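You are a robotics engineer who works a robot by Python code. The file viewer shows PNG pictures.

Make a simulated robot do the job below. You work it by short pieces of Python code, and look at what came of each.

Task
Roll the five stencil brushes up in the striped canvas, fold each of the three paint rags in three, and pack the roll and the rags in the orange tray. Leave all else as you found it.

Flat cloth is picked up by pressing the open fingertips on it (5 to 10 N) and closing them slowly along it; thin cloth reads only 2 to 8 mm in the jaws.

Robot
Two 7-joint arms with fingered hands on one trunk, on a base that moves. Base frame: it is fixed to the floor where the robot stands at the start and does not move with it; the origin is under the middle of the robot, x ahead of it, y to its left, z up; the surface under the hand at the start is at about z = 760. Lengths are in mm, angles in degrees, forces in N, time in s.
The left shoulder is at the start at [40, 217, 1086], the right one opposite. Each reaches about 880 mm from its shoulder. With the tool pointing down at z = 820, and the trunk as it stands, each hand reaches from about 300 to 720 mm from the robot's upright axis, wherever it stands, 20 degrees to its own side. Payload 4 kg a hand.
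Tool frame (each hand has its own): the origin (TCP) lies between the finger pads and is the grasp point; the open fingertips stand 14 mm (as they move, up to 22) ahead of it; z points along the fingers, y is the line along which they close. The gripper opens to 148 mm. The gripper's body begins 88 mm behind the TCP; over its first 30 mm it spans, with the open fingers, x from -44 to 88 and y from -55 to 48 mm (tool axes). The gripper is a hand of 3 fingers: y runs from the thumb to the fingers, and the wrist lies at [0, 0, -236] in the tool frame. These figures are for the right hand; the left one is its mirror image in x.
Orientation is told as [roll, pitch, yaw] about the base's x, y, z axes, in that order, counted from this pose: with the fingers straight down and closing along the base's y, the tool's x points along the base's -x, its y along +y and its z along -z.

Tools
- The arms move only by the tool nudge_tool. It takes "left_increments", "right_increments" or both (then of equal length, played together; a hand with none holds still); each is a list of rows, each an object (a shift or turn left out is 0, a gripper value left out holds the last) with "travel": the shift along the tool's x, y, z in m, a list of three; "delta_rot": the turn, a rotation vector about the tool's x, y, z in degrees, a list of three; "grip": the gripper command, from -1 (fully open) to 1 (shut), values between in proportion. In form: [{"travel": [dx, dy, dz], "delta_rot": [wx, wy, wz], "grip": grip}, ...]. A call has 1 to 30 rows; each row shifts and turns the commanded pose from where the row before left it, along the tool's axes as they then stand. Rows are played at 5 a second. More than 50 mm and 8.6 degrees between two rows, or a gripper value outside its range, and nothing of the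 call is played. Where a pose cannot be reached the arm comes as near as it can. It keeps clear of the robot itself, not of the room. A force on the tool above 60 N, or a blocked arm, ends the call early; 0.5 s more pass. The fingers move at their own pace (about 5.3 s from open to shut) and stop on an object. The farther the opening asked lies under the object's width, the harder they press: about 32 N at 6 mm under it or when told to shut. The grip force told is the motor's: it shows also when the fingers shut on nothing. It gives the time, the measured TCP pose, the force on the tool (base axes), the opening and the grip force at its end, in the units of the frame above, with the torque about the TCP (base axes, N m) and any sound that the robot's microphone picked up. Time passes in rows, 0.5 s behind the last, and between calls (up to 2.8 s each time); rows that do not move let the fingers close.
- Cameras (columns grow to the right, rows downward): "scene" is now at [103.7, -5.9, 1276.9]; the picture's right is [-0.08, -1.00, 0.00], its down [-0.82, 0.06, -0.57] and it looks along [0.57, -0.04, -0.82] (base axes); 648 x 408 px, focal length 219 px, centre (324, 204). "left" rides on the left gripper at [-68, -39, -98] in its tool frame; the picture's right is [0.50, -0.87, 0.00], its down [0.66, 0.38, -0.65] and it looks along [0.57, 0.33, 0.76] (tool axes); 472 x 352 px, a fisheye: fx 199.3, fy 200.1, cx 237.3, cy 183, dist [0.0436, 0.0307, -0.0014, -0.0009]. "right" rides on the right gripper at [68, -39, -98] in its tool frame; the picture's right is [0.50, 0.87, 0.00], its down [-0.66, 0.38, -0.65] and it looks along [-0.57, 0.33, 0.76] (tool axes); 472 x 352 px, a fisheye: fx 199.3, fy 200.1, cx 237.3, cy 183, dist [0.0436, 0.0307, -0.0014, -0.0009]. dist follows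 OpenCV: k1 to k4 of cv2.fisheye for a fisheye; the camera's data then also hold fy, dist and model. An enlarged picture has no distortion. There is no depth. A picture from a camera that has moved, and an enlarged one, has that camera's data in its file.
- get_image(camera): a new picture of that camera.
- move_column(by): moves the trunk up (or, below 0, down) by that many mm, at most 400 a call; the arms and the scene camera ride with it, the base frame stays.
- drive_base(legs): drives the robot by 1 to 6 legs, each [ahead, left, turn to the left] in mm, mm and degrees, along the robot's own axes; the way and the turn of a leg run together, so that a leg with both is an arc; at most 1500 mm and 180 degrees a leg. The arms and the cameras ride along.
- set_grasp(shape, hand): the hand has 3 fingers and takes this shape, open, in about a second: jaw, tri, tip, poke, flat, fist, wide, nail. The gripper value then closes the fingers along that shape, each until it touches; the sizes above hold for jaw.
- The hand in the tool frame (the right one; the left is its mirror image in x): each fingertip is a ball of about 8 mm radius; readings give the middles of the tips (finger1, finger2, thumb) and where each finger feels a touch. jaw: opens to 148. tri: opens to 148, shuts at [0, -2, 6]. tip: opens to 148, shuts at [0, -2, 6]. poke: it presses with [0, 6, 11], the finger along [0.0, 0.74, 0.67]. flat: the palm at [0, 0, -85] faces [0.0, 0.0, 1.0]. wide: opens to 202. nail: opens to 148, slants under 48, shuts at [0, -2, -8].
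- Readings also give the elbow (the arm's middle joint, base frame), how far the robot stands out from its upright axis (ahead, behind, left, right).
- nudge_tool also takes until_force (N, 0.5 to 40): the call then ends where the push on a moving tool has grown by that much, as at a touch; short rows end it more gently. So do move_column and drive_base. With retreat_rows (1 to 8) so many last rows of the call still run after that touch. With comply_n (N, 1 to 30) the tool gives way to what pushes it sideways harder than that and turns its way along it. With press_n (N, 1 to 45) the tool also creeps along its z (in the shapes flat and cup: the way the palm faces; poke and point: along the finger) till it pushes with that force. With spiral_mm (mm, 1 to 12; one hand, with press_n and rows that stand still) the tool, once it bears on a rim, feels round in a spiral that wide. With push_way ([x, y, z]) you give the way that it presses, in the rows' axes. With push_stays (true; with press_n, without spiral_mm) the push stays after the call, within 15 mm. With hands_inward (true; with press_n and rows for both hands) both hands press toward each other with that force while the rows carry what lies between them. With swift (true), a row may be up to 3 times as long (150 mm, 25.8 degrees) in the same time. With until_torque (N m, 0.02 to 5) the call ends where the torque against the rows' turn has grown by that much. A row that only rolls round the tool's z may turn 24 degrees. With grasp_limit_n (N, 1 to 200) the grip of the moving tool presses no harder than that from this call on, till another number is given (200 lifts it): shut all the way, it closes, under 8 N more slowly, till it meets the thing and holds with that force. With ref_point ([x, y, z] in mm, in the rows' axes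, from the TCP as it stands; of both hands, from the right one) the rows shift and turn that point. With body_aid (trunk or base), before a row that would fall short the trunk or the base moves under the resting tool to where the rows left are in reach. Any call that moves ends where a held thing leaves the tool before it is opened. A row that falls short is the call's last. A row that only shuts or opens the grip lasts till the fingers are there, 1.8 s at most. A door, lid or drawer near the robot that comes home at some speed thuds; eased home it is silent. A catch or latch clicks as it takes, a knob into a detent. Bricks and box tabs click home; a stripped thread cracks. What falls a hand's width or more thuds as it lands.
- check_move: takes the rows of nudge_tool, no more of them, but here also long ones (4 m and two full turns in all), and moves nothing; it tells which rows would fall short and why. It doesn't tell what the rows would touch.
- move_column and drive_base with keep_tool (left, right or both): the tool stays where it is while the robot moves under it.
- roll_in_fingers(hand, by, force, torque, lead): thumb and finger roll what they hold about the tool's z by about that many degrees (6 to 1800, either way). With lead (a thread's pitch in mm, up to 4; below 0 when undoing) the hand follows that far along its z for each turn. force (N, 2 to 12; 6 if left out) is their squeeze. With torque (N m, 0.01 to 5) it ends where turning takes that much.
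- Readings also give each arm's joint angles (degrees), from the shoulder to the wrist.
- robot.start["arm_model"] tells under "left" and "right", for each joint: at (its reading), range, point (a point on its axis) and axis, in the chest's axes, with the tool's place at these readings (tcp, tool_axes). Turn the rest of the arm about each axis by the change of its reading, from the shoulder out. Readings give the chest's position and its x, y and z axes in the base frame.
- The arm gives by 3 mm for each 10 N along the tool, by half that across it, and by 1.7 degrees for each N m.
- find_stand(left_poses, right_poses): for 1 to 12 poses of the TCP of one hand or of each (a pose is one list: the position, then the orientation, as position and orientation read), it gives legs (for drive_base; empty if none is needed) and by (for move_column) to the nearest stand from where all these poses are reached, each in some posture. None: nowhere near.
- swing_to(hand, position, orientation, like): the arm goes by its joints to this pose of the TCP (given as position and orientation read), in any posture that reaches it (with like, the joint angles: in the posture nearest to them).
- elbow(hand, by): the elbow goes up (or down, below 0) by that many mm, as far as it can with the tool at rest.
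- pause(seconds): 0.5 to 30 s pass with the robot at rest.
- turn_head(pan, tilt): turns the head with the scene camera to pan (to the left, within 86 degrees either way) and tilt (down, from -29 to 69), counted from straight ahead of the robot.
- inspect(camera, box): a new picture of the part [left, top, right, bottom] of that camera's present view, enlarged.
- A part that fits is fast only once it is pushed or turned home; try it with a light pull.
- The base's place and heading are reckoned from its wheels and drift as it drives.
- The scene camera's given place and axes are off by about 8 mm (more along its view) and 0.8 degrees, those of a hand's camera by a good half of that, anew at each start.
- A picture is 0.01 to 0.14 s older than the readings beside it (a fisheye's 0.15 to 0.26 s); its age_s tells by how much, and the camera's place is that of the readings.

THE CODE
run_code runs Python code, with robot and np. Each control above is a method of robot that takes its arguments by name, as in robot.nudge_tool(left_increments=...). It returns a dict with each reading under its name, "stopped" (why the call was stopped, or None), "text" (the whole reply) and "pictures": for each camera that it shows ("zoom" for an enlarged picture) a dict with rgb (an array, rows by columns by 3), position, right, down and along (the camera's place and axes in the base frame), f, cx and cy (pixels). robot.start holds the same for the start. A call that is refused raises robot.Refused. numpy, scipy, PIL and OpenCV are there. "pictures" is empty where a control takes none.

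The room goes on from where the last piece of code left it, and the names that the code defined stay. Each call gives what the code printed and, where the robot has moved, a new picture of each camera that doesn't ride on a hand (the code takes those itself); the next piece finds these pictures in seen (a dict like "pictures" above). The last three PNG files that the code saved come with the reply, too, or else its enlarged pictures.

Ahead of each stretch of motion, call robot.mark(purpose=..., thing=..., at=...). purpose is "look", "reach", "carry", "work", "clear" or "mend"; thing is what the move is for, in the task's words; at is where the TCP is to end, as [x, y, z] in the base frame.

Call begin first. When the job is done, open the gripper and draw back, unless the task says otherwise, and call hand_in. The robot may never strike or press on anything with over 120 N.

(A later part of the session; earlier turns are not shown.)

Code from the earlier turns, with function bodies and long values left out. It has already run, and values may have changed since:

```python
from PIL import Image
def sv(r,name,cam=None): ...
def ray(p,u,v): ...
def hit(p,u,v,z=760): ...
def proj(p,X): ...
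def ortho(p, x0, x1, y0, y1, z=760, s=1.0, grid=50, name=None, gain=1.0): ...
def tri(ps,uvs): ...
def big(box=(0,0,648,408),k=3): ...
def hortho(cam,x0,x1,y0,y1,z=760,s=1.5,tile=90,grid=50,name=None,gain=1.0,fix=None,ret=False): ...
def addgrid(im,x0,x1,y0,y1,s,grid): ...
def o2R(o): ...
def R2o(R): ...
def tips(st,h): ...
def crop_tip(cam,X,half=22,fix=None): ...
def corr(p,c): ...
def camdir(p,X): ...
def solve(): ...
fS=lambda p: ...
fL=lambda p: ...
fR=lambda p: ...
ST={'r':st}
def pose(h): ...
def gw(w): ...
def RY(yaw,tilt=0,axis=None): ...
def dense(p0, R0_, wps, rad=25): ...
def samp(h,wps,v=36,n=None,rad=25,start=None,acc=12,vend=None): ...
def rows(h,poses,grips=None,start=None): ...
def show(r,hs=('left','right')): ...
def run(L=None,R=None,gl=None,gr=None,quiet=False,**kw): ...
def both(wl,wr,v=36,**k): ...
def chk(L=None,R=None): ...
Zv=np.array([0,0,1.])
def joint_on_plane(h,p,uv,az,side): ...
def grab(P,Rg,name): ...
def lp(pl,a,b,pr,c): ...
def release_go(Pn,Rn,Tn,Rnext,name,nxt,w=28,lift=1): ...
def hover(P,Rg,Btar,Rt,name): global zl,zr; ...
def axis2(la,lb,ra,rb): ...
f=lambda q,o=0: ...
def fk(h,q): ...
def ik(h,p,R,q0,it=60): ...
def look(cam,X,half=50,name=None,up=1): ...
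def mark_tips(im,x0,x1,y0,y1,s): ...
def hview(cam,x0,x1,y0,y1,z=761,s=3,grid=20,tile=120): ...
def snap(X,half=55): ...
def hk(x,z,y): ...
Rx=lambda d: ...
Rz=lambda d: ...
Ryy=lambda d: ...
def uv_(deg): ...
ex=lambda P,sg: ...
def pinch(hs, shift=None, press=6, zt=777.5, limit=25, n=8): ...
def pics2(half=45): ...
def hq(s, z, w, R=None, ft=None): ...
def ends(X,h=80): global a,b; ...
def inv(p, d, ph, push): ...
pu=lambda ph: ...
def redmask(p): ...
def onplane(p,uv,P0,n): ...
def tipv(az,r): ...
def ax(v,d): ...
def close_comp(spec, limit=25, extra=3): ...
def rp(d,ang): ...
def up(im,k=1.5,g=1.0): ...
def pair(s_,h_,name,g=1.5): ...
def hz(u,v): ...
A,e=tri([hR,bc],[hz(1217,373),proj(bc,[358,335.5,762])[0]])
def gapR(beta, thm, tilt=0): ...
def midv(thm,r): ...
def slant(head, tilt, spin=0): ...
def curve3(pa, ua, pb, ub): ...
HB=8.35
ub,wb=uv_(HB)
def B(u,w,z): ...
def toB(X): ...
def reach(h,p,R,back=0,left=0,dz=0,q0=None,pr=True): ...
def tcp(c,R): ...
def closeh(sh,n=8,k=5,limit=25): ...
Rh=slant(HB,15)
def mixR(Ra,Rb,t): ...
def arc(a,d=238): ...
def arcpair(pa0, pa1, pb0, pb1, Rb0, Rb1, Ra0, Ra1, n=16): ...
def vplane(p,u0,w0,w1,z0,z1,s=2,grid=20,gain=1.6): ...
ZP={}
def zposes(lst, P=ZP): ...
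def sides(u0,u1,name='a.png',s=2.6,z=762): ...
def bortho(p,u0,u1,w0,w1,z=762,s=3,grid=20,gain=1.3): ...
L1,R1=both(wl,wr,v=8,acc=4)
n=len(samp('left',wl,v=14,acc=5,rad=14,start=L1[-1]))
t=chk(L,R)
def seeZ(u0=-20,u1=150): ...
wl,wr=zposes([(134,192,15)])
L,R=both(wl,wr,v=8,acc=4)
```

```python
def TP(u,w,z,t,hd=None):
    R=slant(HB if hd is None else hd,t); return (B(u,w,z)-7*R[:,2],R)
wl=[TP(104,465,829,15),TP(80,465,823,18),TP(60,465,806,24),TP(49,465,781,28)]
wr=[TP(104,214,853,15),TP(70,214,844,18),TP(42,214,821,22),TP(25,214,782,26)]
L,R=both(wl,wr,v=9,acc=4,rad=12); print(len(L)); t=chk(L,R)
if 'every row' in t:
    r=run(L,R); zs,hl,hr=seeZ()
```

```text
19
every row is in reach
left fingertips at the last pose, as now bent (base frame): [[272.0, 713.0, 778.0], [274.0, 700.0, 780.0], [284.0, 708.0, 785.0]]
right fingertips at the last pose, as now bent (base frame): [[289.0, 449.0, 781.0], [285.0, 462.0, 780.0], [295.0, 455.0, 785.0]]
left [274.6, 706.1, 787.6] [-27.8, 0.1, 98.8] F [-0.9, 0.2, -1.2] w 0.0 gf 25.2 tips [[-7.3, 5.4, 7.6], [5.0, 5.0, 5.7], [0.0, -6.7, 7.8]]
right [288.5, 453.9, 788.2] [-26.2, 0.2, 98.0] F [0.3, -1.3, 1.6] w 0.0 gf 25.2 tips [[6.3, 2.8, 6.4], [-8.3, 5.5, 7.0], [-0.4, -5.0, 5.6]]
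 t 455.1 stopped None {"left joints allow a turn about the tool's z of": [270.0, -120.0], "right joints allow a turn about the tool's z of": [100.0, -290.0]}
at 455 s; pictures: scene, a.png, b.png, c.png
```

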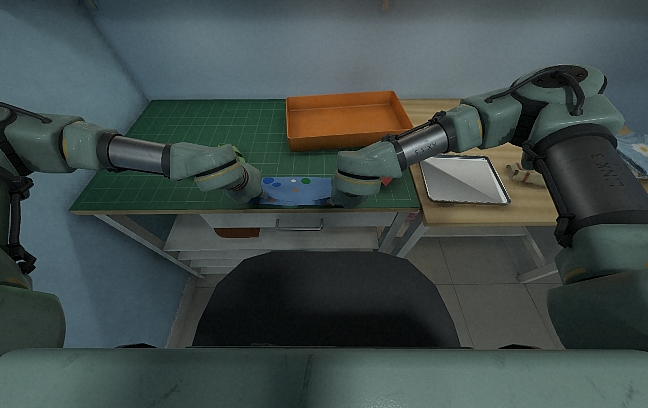

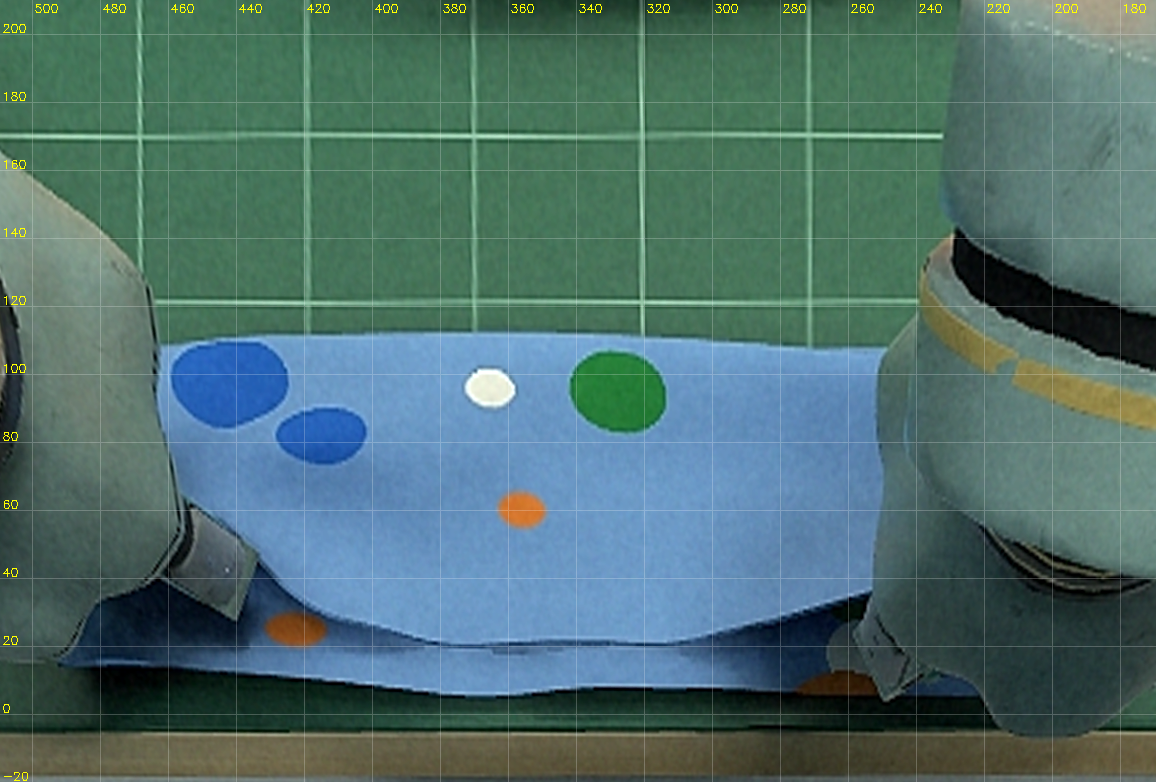

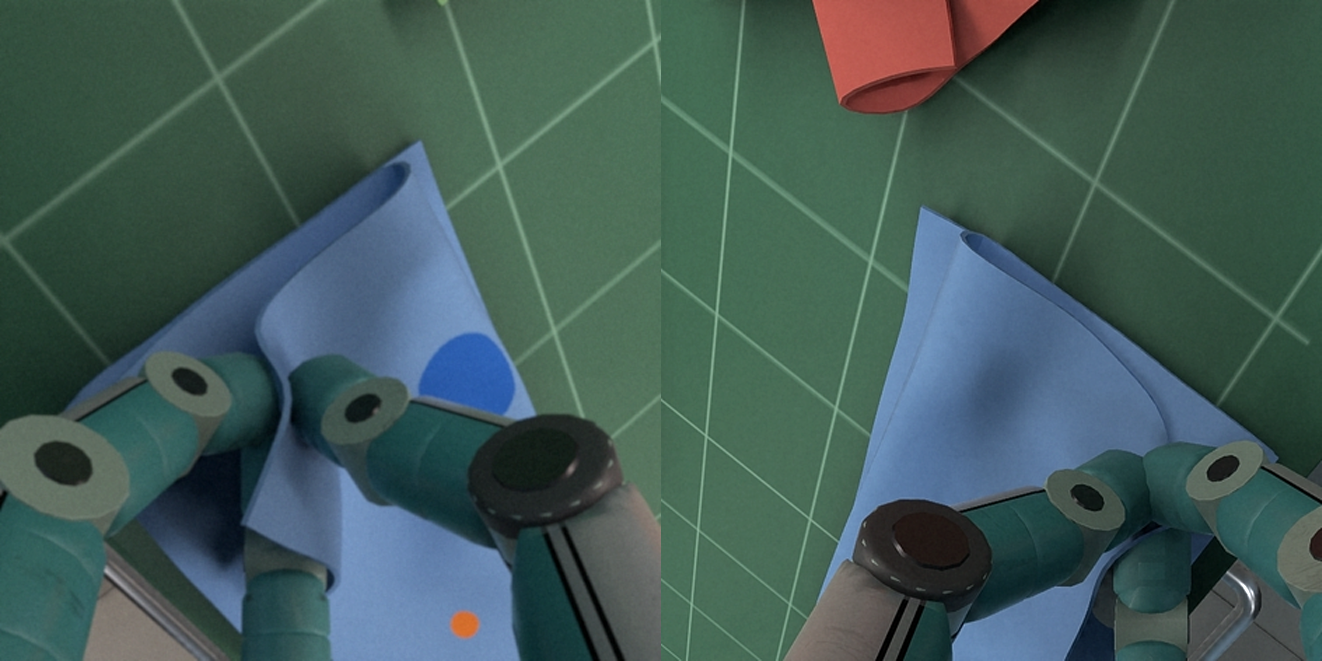

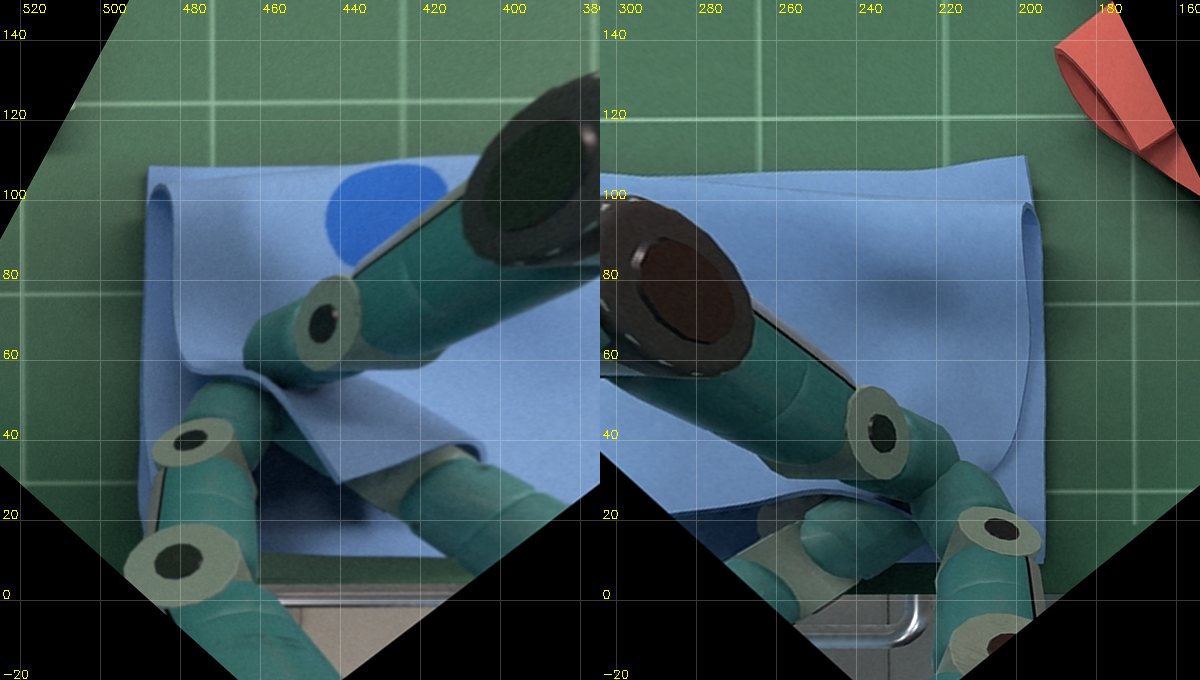

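```python
def release(back=48,upz=16,w=16,extra=None):
    pl,Rl0=pose('left'); pr,Rr0=pose('right')
    robot.mark(purpose='clear',thing=THING,at=[float(x) for x in pl-back*ub+upz*Zv])
    L=[(pl+Zv*0.8*min(i+1,3),Rl0) for i in range(4)]; R=[(pr+Zv*0.8*min(i+1,3),Rr0) for i in range(4)]
    def tail(p,R0): return [(p-22*ub+7*Zv,R0),(p-back*ub+upz*Zv,R0),(p-(back+12)*ub+(upz+35)*Zv,R0)]
    n=len(samp('left',tail(pl,Rl0),v=11,acc=4,rad=10,start=L[-1]))
    L+=samp('left',tail(pl,Rl0),v=11,acc=4,rad=10,start=L[-1],n=n); R+=samp('right',tail(pr,Rr0),v=11,acc=4,rad=10,start=R[-1],n=n)
    t=chk(L,R)
    if 'every row' in t: return run(L,R,gl=gw(w),gr=gw(w))
THING='blue paint rag'
r=release()
if r: zs,hl,hr=seeZ()
```

```text
every row is in reach
left fingertips at the last pose, as now bent (base frame): [[213.0, 705.0, 830.0], [214.0, 692.0, 831.0], [224.0, 699.0, 835.0]]
right fingertips at the last pose, as now bent (base frame): [[230.0, 440.0, 832.0], [226.0, 453.0, 831.0], [236.0, 446.0, 836.0]]
left [214.9, 697.6, 838.6] [-27.9, 0.1, 98.8] F [-0.7, 0.0, -2.1] w 16.4 gf 0.1 tips [[-13.7, 7.9, 6.4], [13.0, 7.9, 6.2], [0.6, -15.7, 5.7]]
right [229.5, 445.3, 838.9] [-26.2, 0.2, 98.0] F [0.4, -2.1, 0.9] w 16.6 gf 0.0 tips [[14.2, 8.6, 6.1], [-13.8, 8.6, 6.3], [0.0, -15.5, 6.3]]
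 t 459.2 stopped None {"left joints allow a turn about the tool's z of": [270.0, -110.0], "right joints allow a turn about the tool's z of": [100.0, -310.0]}
at 459 s; pictures: scene, a.png, b.png, c.png
```

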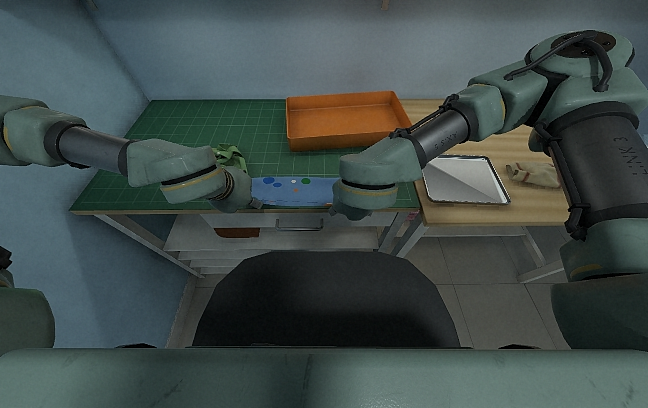

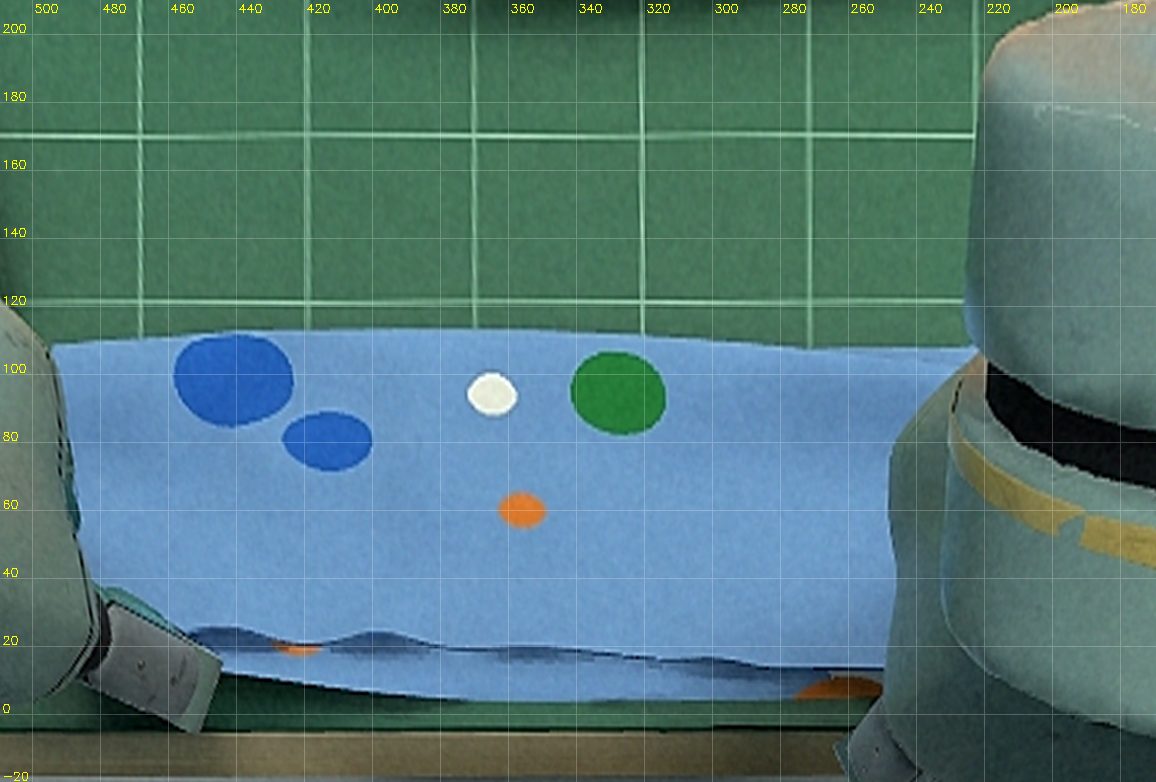

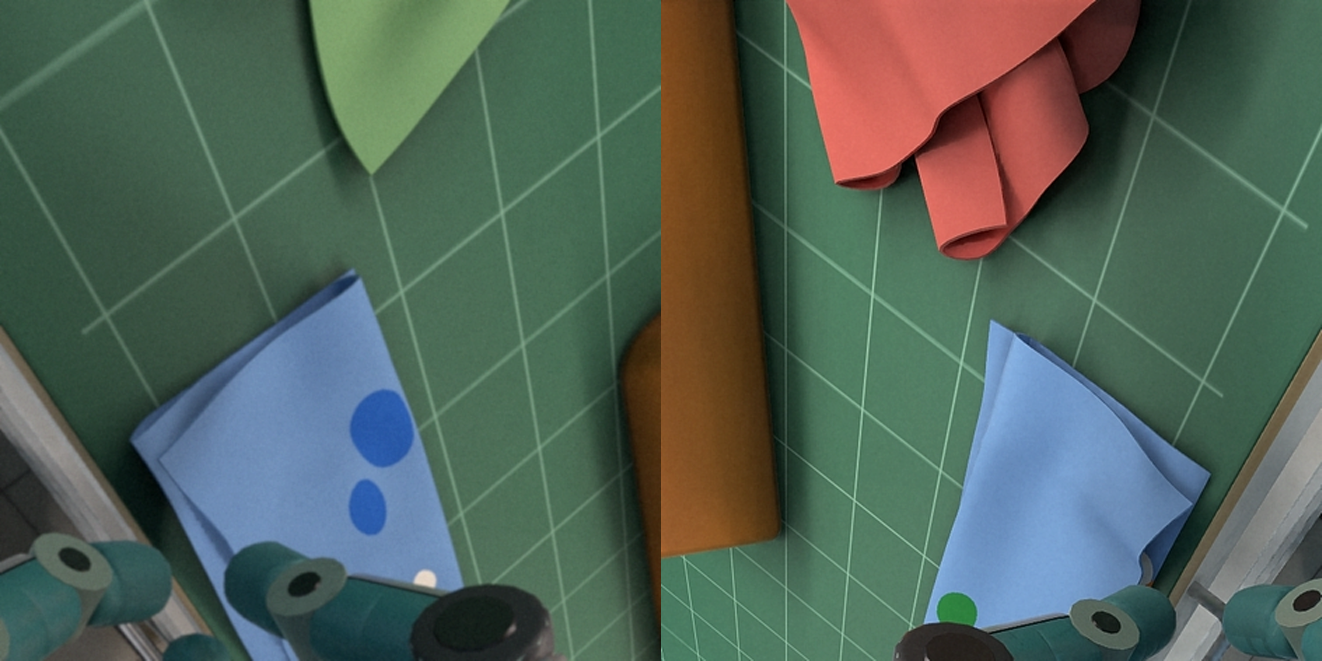

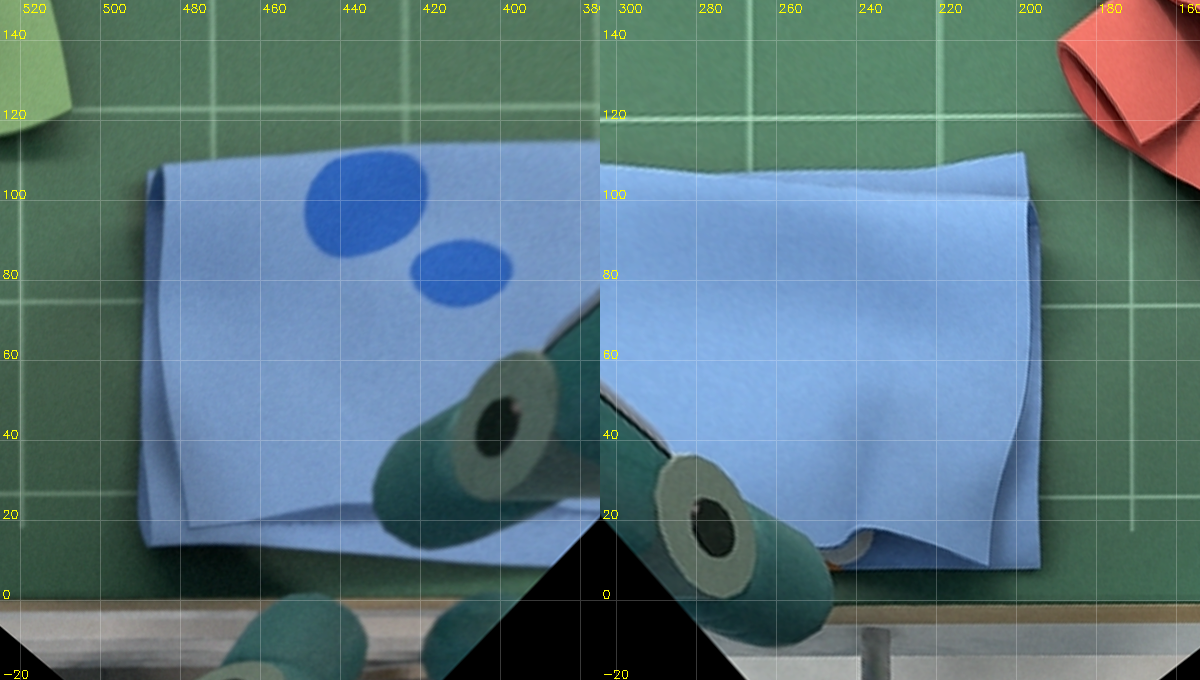

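```python
THING='red paint rag'
print(A,toB(A))
hr=look('right',A+[20,5,0],50); Image.fromarray(up(hr['rgb'],1.6,1.3)).save('c.png'); print(proj(hr,A)[0]*1.6)
Rr=slant(10,44); ua,wa=uv_(10)
cA=np.r_[(A+24*ua)[:2],778.5]
gr_=tcp(cA,Rr); pr_=gr_-44*ua+6*Zv
Rside=ax(ub,-68)@slant(HB,5)
plw=B(105,345,905)
L,R=both([(B(40,430,890),mixR(pose('left')[1],Rside,0.45)),(plw,Rside)],[(B(-15,130,825),mixR(pose('right')[1],Rr,0.6)),(pr_,Rr)],v=30)
print(len(L)); t=chk(L,R)
if 'every row' in t:
    robot.mark(purpose='reach',thing=THING,at=[float(x) for x in gr_])
    r=run(L,R,gl=gw(34),gr=gw(36))
    hr2=look('right',A+[15,3,0],70); hl=look('left',A+[15,3,0],25)
    Image.fromarray(np.hstack([up(hl['rgb'],1.4,1.3),up(hr2['rgb'],1.4,1.2)])).save('a.png')
    zs=look('scene',A+[30,0,0],26); Image.fromarray(up(zs['rgb'],1.5,1.6)).save('b.png')
    print(proj(hr2,A)[0]*1.4+[661,0],proj(hl,A)[0]*1.4,proj(zs,A)[0]*1.5)
```

```text
[345.76622566 340.22829557 780.13163646] [ 62.94961594  93.07340352 780.13163646]
[535.20647469 -60.03385543]
15
right hand would fall short: row 7, 8, 9, 10, 11, 12, 13, 15 (row 7: joint 4, 5 at its end (1 is at the shoulder); short by 8.0 mm and 1.0 degrees; another posture of the arm reaches the last pose; with body_aid the robot looks for a place from which the rows are in reach)
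left fingertips at the last pose, as now bent (base frame): [[343.0, 593.0, 889.0], [344.0, 582.0, 915.0], [367.0, 593.0, 903.0]]
right fingertips at the last pose, as now bent (base frame): [[322.0, 322.0, 779.0], [318.0, 350.0, 779.0], [337.0, 339.0, 796.0]]
at 459 s; pictures: scene, c.png
```

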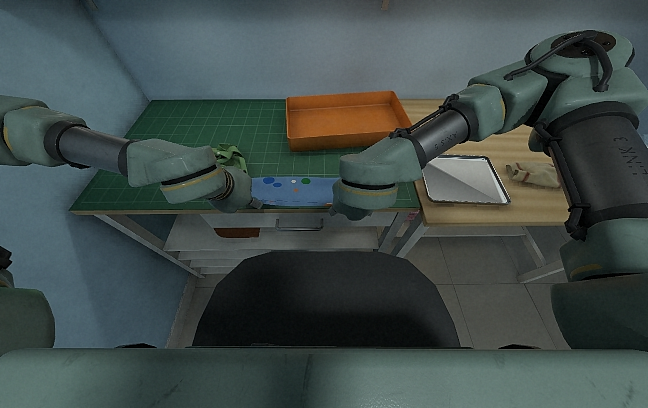

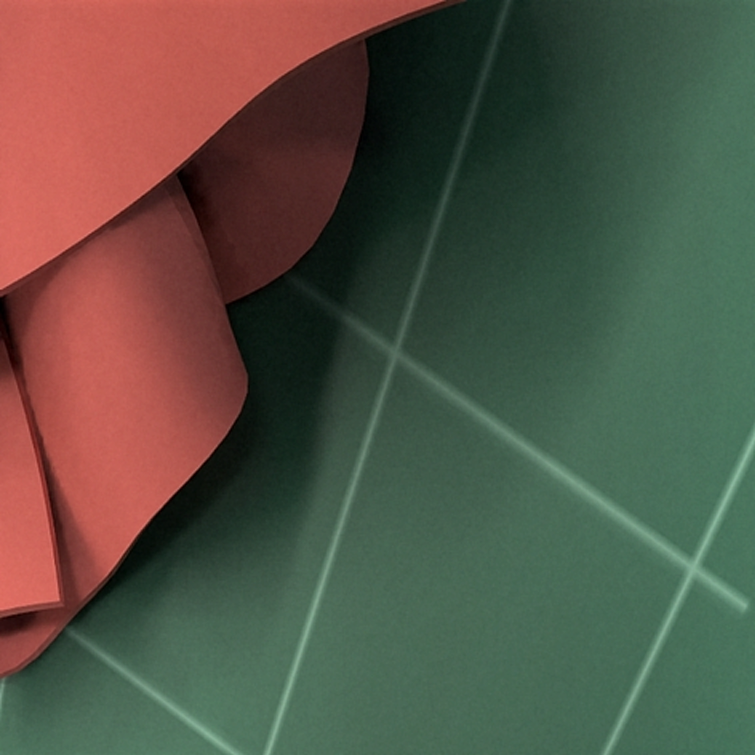

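```python
for hd,t in [(10,44),(10,38),(10,33),(-5,40),(-15,40),(-15,45),(25,40),(25,35),(40,40)]:
    o=[]
    for back in (44,0):
        R_=slant(hd,t); q,ep,er=reach('right',tcp(cA,R_)-back*uv_(hd)[0],R_,pr=False); o.append((round(ep,1),q.round().astype(int).tolist()))
    print(hd,t,o)
print(ST['r']['right_joint angles'],ST['r']['trunk travel left (down, up)'])
```

```text
10 44 [(np.float64(18.5), [111, 27, -142, 129, -161, 70, 102]), (np.float64(13.2), [108, 28, -140, 122, -161, 65, 99])]
10 38 [(np.float64(9.8), [108, 31, -139, 129, -161, 70, 98]), (np.float64(4.7), [107, 31, -138, 122, -161, 66, 96])]
10 33 [(np.float64(2.5), [107, 32, -138, 129, -161, 70, 96]), (np.float64(0.0), [92, 40, -116, 121, -160, 79, 73])]
-5 40 [(np.float64(6.3), [110, 15, -144, 128, -161, 81, 120]), (np.float64(2.7), [109, 19, -144, 122, -161, 76, 116])]
-15 40 [(np.float64(0.0), [106, 12, -141, 127, -161, 91, 125]), (np.float64(0.0), [103, 20, -136, 120, -161, 89, 113])]
-15 45 [(np.float64(4.1), [107, 7, -144, 126, -161, 93, 129]), (np.float64(2.8), [107, 12, -144, 120, -161, 87, 123])]
25 40 [(np.float64(8.3), [79, 56, -101, 129, -161, 70, 51]), (np.float64(4.4), [85, 49, -109, 122, -161, 66, 57])]
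25 35 [(np.float64(2.3), [89, 51, -114, 129, -161, 70, 59]), (np.float64(0.0), [93, 45, -118, 121, -158, 64, 63])]
40 40 [(np.float64(0.0), [94, 57, -124, 127, -161, 46, 55]), (np.float64(0.0), [94, 50, -123, 120, -157, 44, 57])]
[97.8, 18.5, -108.3, 136.9, -153.0, 105.7, 88.2] [-264.0, 242.0]
at 459 s; pictures: none, as the robot has not moved
```

```python
b=look('right',A+[25,15,-10],75); a=look('left',A+[25,15,-5],22)
Image.fromarray(np.hstack([up(a['rgb'],1.4,1.5),up(b['rgb'],1.4,1.4)])).save('a.png')
Image.fromarray(bortho(b,40,170,40,200,z=764,s=5,gain=1.6)).save('b.png')
for uv in [(365,45),(355,150),(315,245),(228,302),(247,380)]:
    print(uv,[toB(hit(hr,uv[0]/1.6,uv[1]/1.6,z)).round() for z in (762,772)])
```

```text
(365, 45) [array([ 92., 102., 762.]), array([ 84., 104., 772.])]
(355, 150) [array([ 89., 110., 762.]), array([ 82., 112., 772.])]
(315, 245) [array([ 91., 119., 762.]), array([ 84., 120., 772.])]
(228, 302) [array([101., 129., 762.]), array([ 93., 129., 772.])]
(247, 380) [array([ 95., 134., 762.]), array([ 88., 135., 772.])]
at 459 s; pictures: a.png, b.png
```

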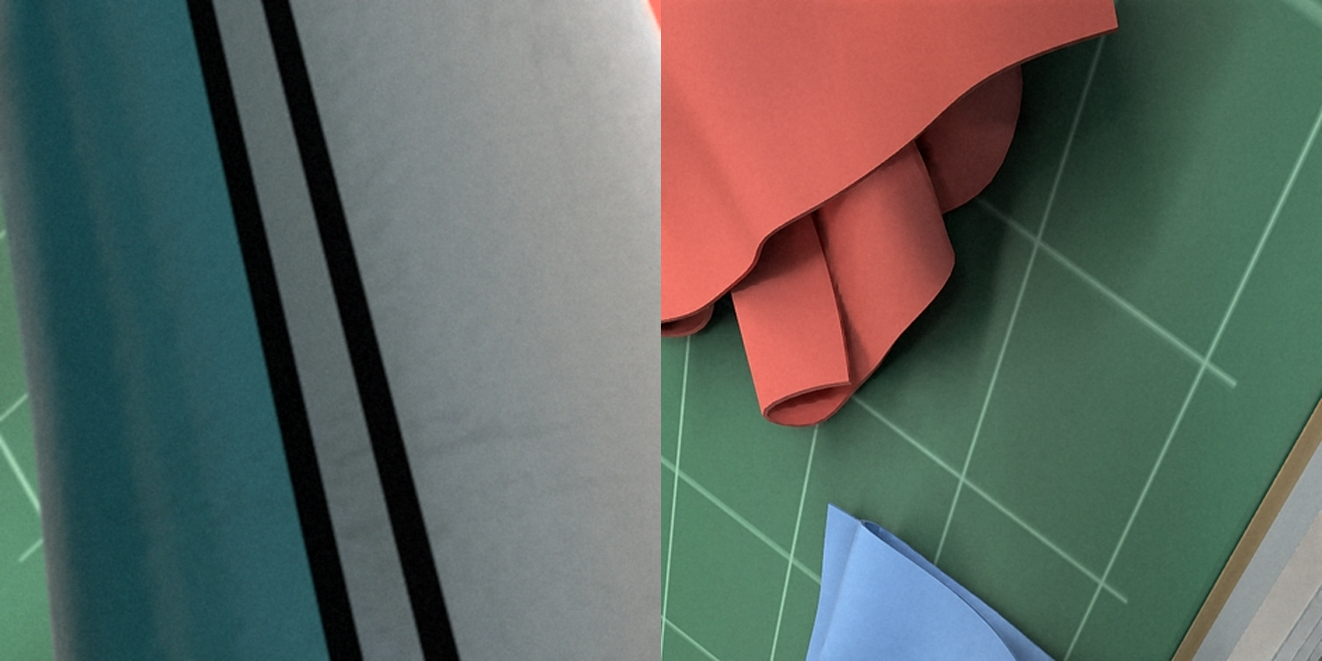

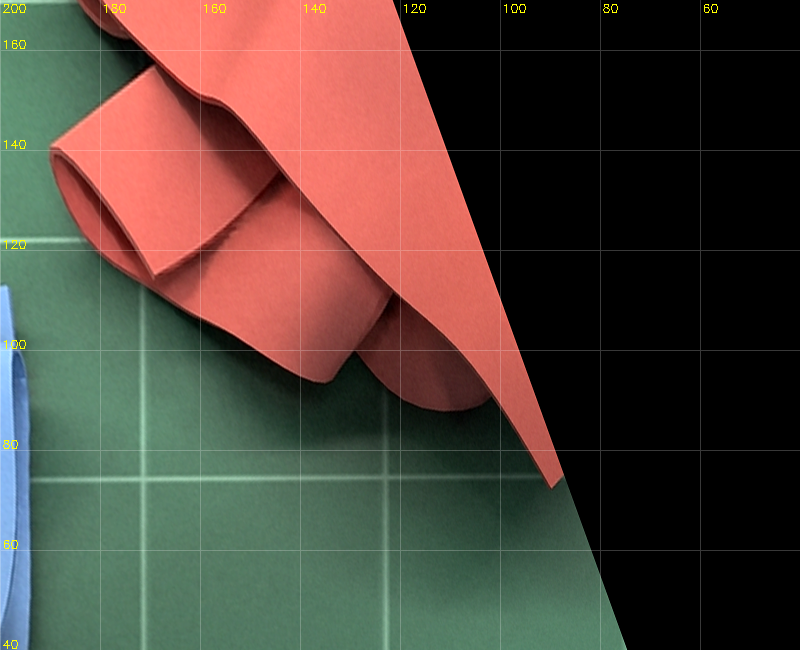

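```python
Rr=slant(-10,38); uh=uv_(-10)[0]
cA=np.r_[(A+19*ua)[:2],778.3]
gr_=tcp(cA,Rr); pr_=gr_-40*uh+7*Zv
L,R=both([(B(40,430,890),mixR(pose('left')[1],Rside,0.45)),(plw,Rside)],[(B(5,150,828),mixR(pose('right')[1],Rr,0.6)),(pr_,Rr)],v=30)
print(len(L)); t=chk(L+[L[-1]],R+[(gr_,Rr)])
if 'every row' in t:
    robot.mark(purpose='reach',thing=THING,at=[float(x) for x in gr_])
    r=run(L,R,gl=gw(34),gr=gw(42))
    hr2=look('right',A+[15,3,0],70); hl=look('left',A+[15,3,0],25)
    Image.fromarray(np.hstack([up(hl['rgb'],1.4,1.3),up(hr2['rgb'],1.4,1.2)])).save('a.png')
    zs=look('scene',A+[30,0,0],26); Image.fromarray(up(zs['rgb'],1.5,1.6)).save('b.png')
    print(proj(hr2,A)[0]*1.4+[661,0],proj(hl,A)[0]*1.4,proj(zs,A)[0]*1.5)
```

```text
15
every row is in reach
left fingertips at the last pose, as now bent (base frame): [[343.0, 593.0, 889.0], [344.0, 582.0, 915.0], [367.0, 593.0, 903.0]]
right fingertips at the last pose, as now bent (base frame): [[356.0, 331.0, 774.0], [360.0, 359.0, 774.0], [377.0, 342.0, 789.0]]
left [350.5, 594.5, 904.5] [-5.2, 67.8, 98.1] F [-1.4, -0.1, -3.5] w 34.6 gf 0.0 tips [[-22.3, 13.5, 6.7], [22.6, 12.6, 5.8], [-0.2, -24.3, 6.2]]
right [321.2, 350.9, 790.6] [-37.7, -0.2, 80.2] F [0.3, -1.3, 2.0] w 41.8 gf 0.0 tips [[24.7, 15.0, 5.8], [-25.0, 14.0, 5.8], [0.4, -28.5, 6.7]]
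 t 462.7 stopped None {"left joints allow a turn about the tool's z of": [180.0, -220.0], "right joints allow a turn about the tool's z of": [60.0, -300.0]}
[1089.04822412  402.98460207] [284.07399465 414.50983015] [492.10139679 404.07812947]
at 463 s; pictures: scene, a.png, b.png
```

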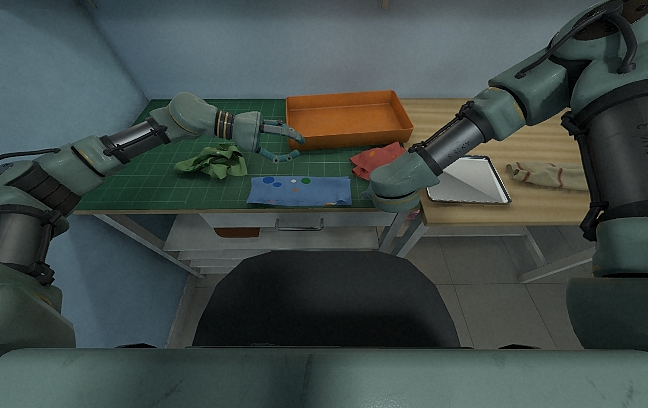

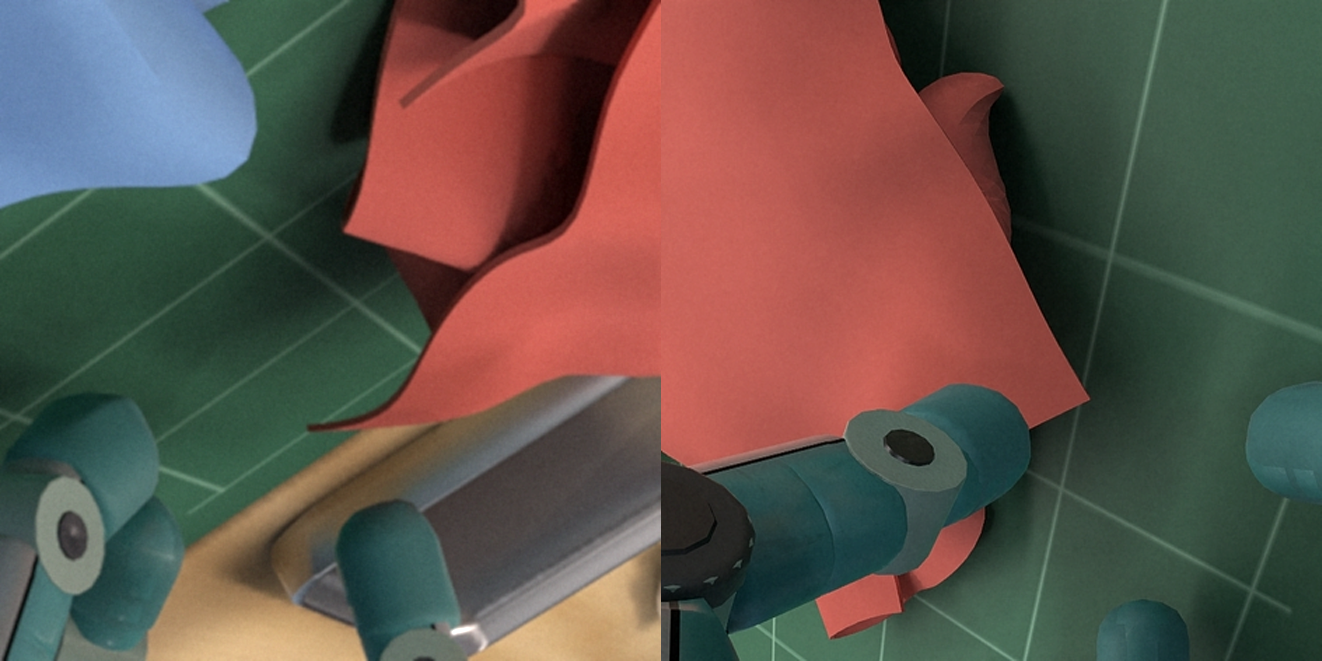

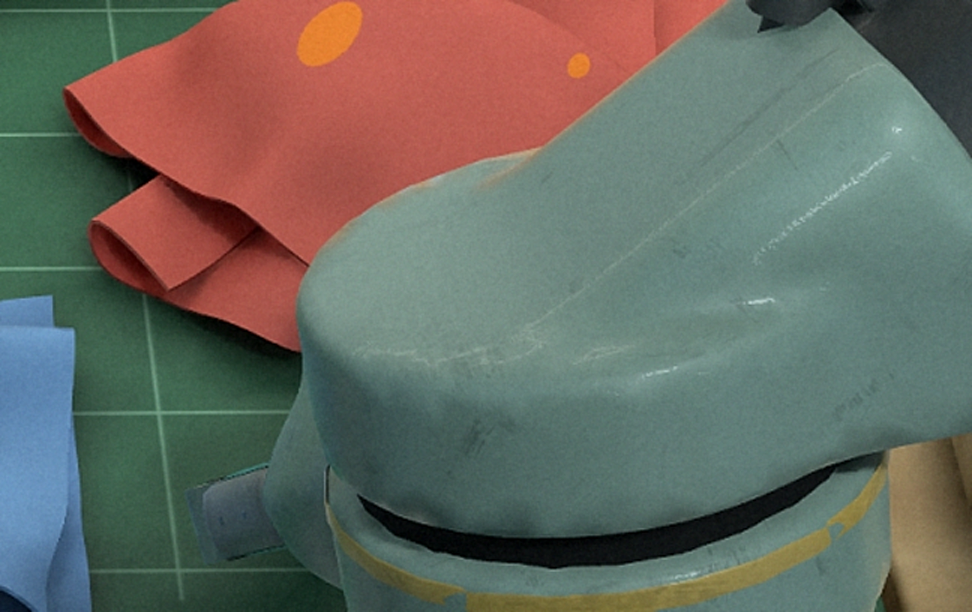

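```python
R=samp('right',[(gr_-16*uh+1*Zv,Rr),(gr_,Rr)],v=9,acc=4,rad=8)
r=run(R=R,until_force=8)
a=look('right',pose('right')[0],65); 
sh=[(0,0,0),(0,0,0),(0,0,0.5),(0.5,0,1.5),(0.5,0,1.5),(0.5,0,1.5),(0.5,0,1.5),(0,0,0),(0,0,0),(0,0,0),(0,0,0)]
r=robot.nudge_tool(right_increments=[{'travel':[float(x) for x in Rr.T@np.array(s)/1000],'grip':1} for s in sh],grasp_limit_n=25); ST['r']=r; show(r,['right'])
b=look('right',pose('right')[0],65); c=look('left',pose('right')[0],22)
Image.fromarray(np.hstack([up(a['rgb'],1.3,1.2),up(b['rgb'],1.3,1.2)])).save('a.png'); Image.fromarray(up(c['rgb'],1.4,1.4)).save('b.png')
```

```text
right [361.1, 344.4, 783.3] [-38.2, 0.3, 79.7] F [1.0, -1.1, 2.3] w 41.8 gf 0.2 tips [[24.7, 15.0, 5.8], [-25.0, 14.0, 5.8], [0.4, -28.5, 6.7]]
 t 465.1 stopped None {"right joints allow a turn about the tool's z of": [70.0, -290.0]}
right [363.1, 343.9, 789.6] [-38.2, 0.3, 79.7] F [1.0, -1.4, 2.1] w 0.0 gf 25.2 tips [[8.3, 4.1, 6.9], [-7.1, 4.9, 7.3], [0.3, -7.5, 7.9]]
 t 469.2 stopped None {'left_mean force': [-1.16, -0.02, -3.72], 'right_mean force': [0.35, -1.39, 1.8], "right joints allow a turn about the tool's z of": [70.0, -290.0]}
at 469 s; pictures: scene, a.png, b.png
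```

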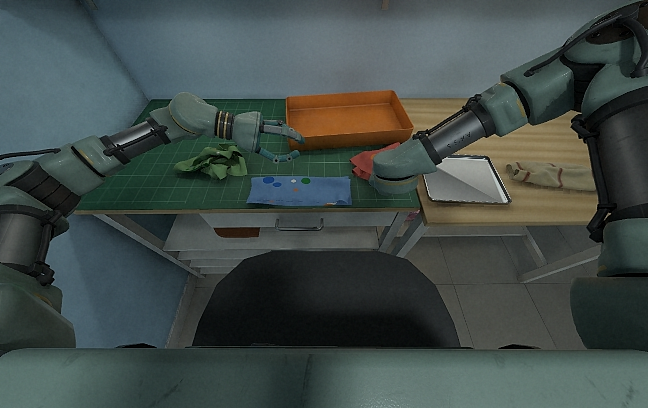

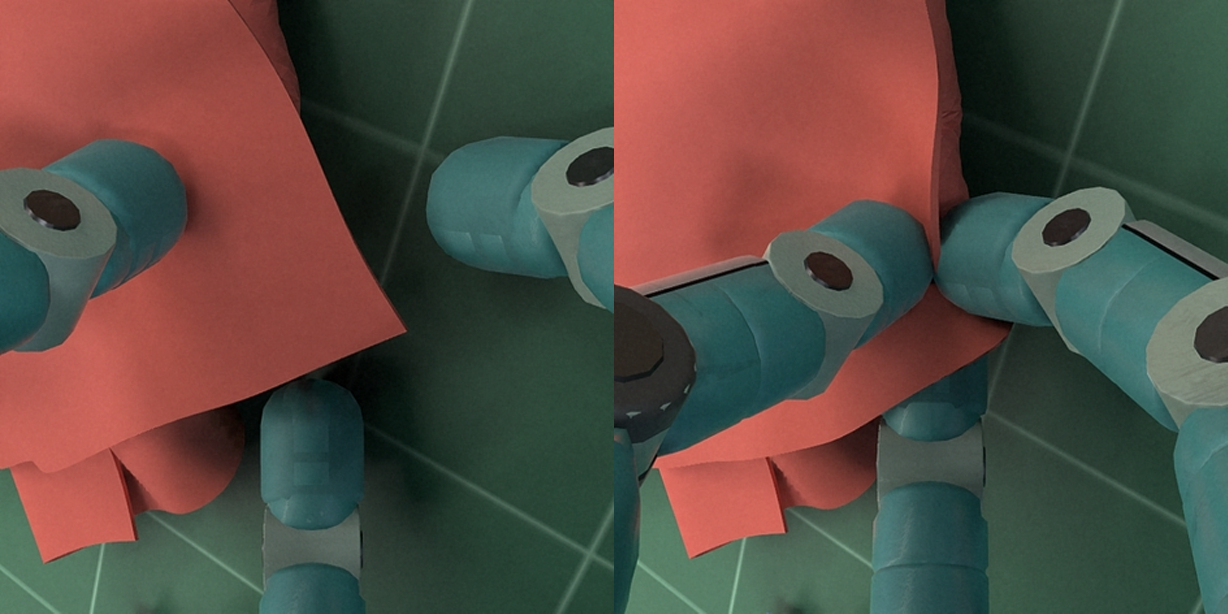

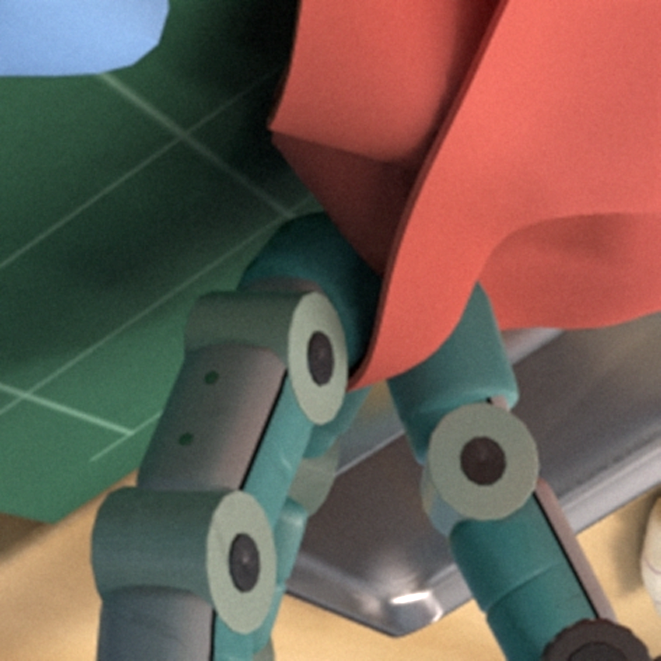

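```python
pr,Rr0=pose('right')
R=samp('right',[(B(100,95,870),mixR(Rr0,Rh,0.4)),(B(130,100,1000),Rh),(B(135,105,1150),Rh)],v=26,acc=8,vend=2)
print(len(R)); t=chk(R=R)
if 'every row' in t:
    robot.mark(purpose='work',thing=THING,at=[float(x) for x in R[-1][0]])
    r=run(R=R)
    snap(B(135,130,930),85)
```

```text
18
every row is in reach
right fingertips at the last pose, as now bent (base frame): [[413.0, 354.0, 1142.0], [410.0, 369.0, 1142.0], [423.0, 363.0, 1144.0]]
right [414.9, 362.3, 1150.1] [-15.2, 0.0, 98.5] F [-0.2, -1.4, 0.2] w 0.0 gf 25.3 tips [[8.1, 6.1, 7.1], [-7.5, 6.2, 7.1], [0.1, -6.2, 7.2]]
 t 473.2 stopped None {"right joints allow a turn about the tool's z of": [160.0, -180.0]}
at 474 s; pictures: scene, a.png, b.png
```

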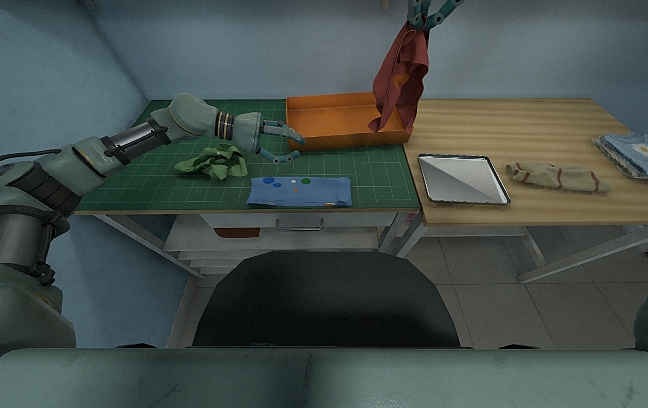

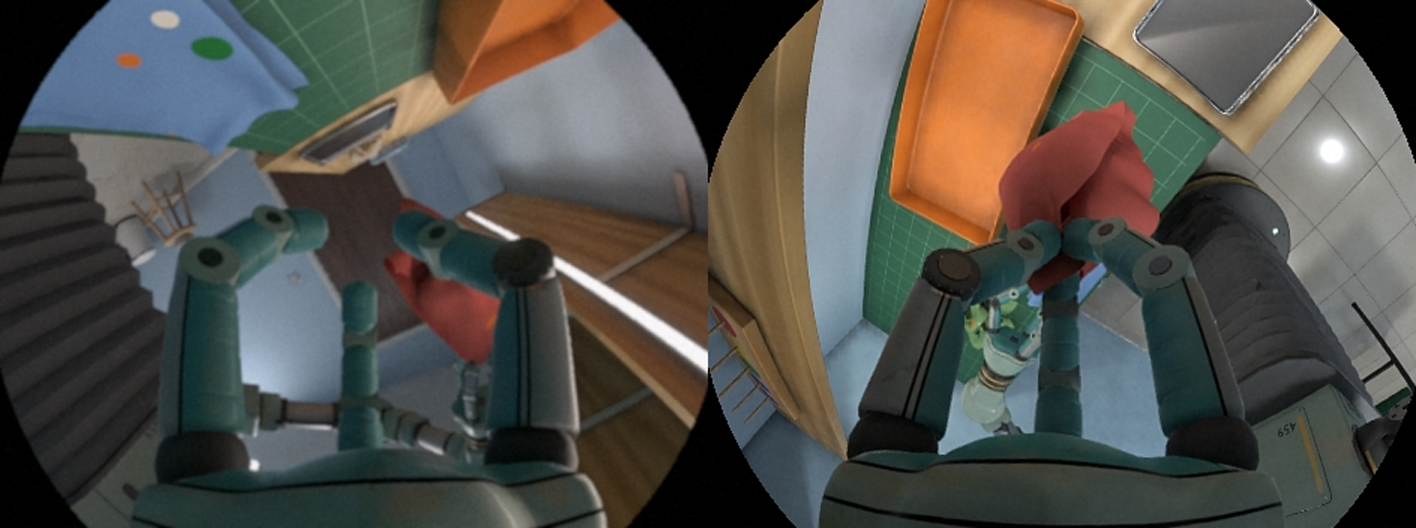

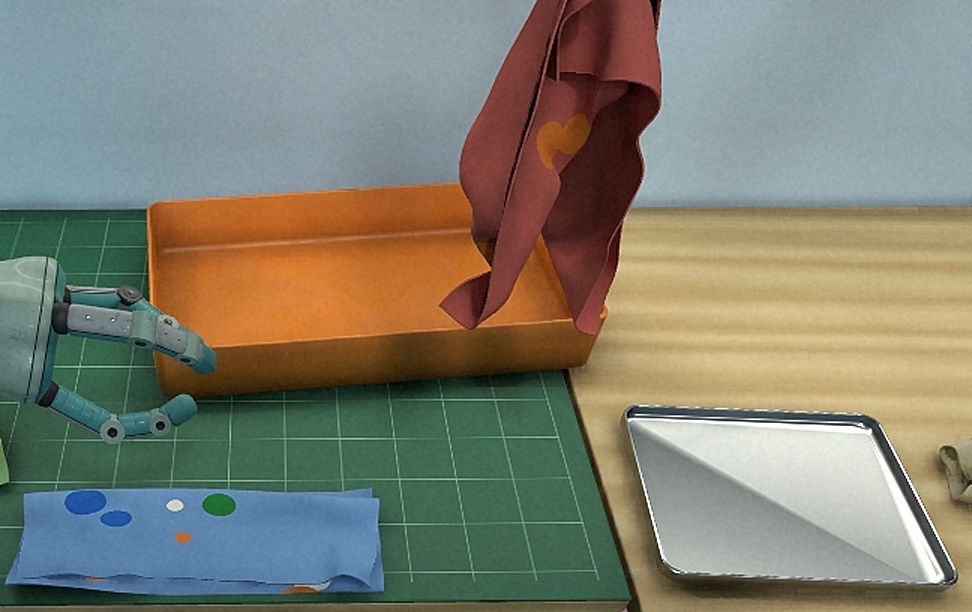

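```python
zs=fS(robot.inspect(camera='scene',box=[330,0,500,107])['pictures']['zoom']); Image.fromarray(up(zs['rgb'],2,2.0)).save('a.png')
zs2=fS(robot.inspect(camera='scene',box=[320,50,480,150])['pictures']['zoom']); Image.fromarray(up(zs2['rgb'],2,2.0)).save('b.png')
hl=look('left',B(135,115,980),65); hr=look('right',B(135,105,1050),85)
Image.fromarray(np.hstack([up(hl['rgb'],1.5,1.6),up(hr['rgb'],1.5,1.5)])).save('c.png')
```

```text
at 474 s; pictures: a.png, b.png, c.png
```

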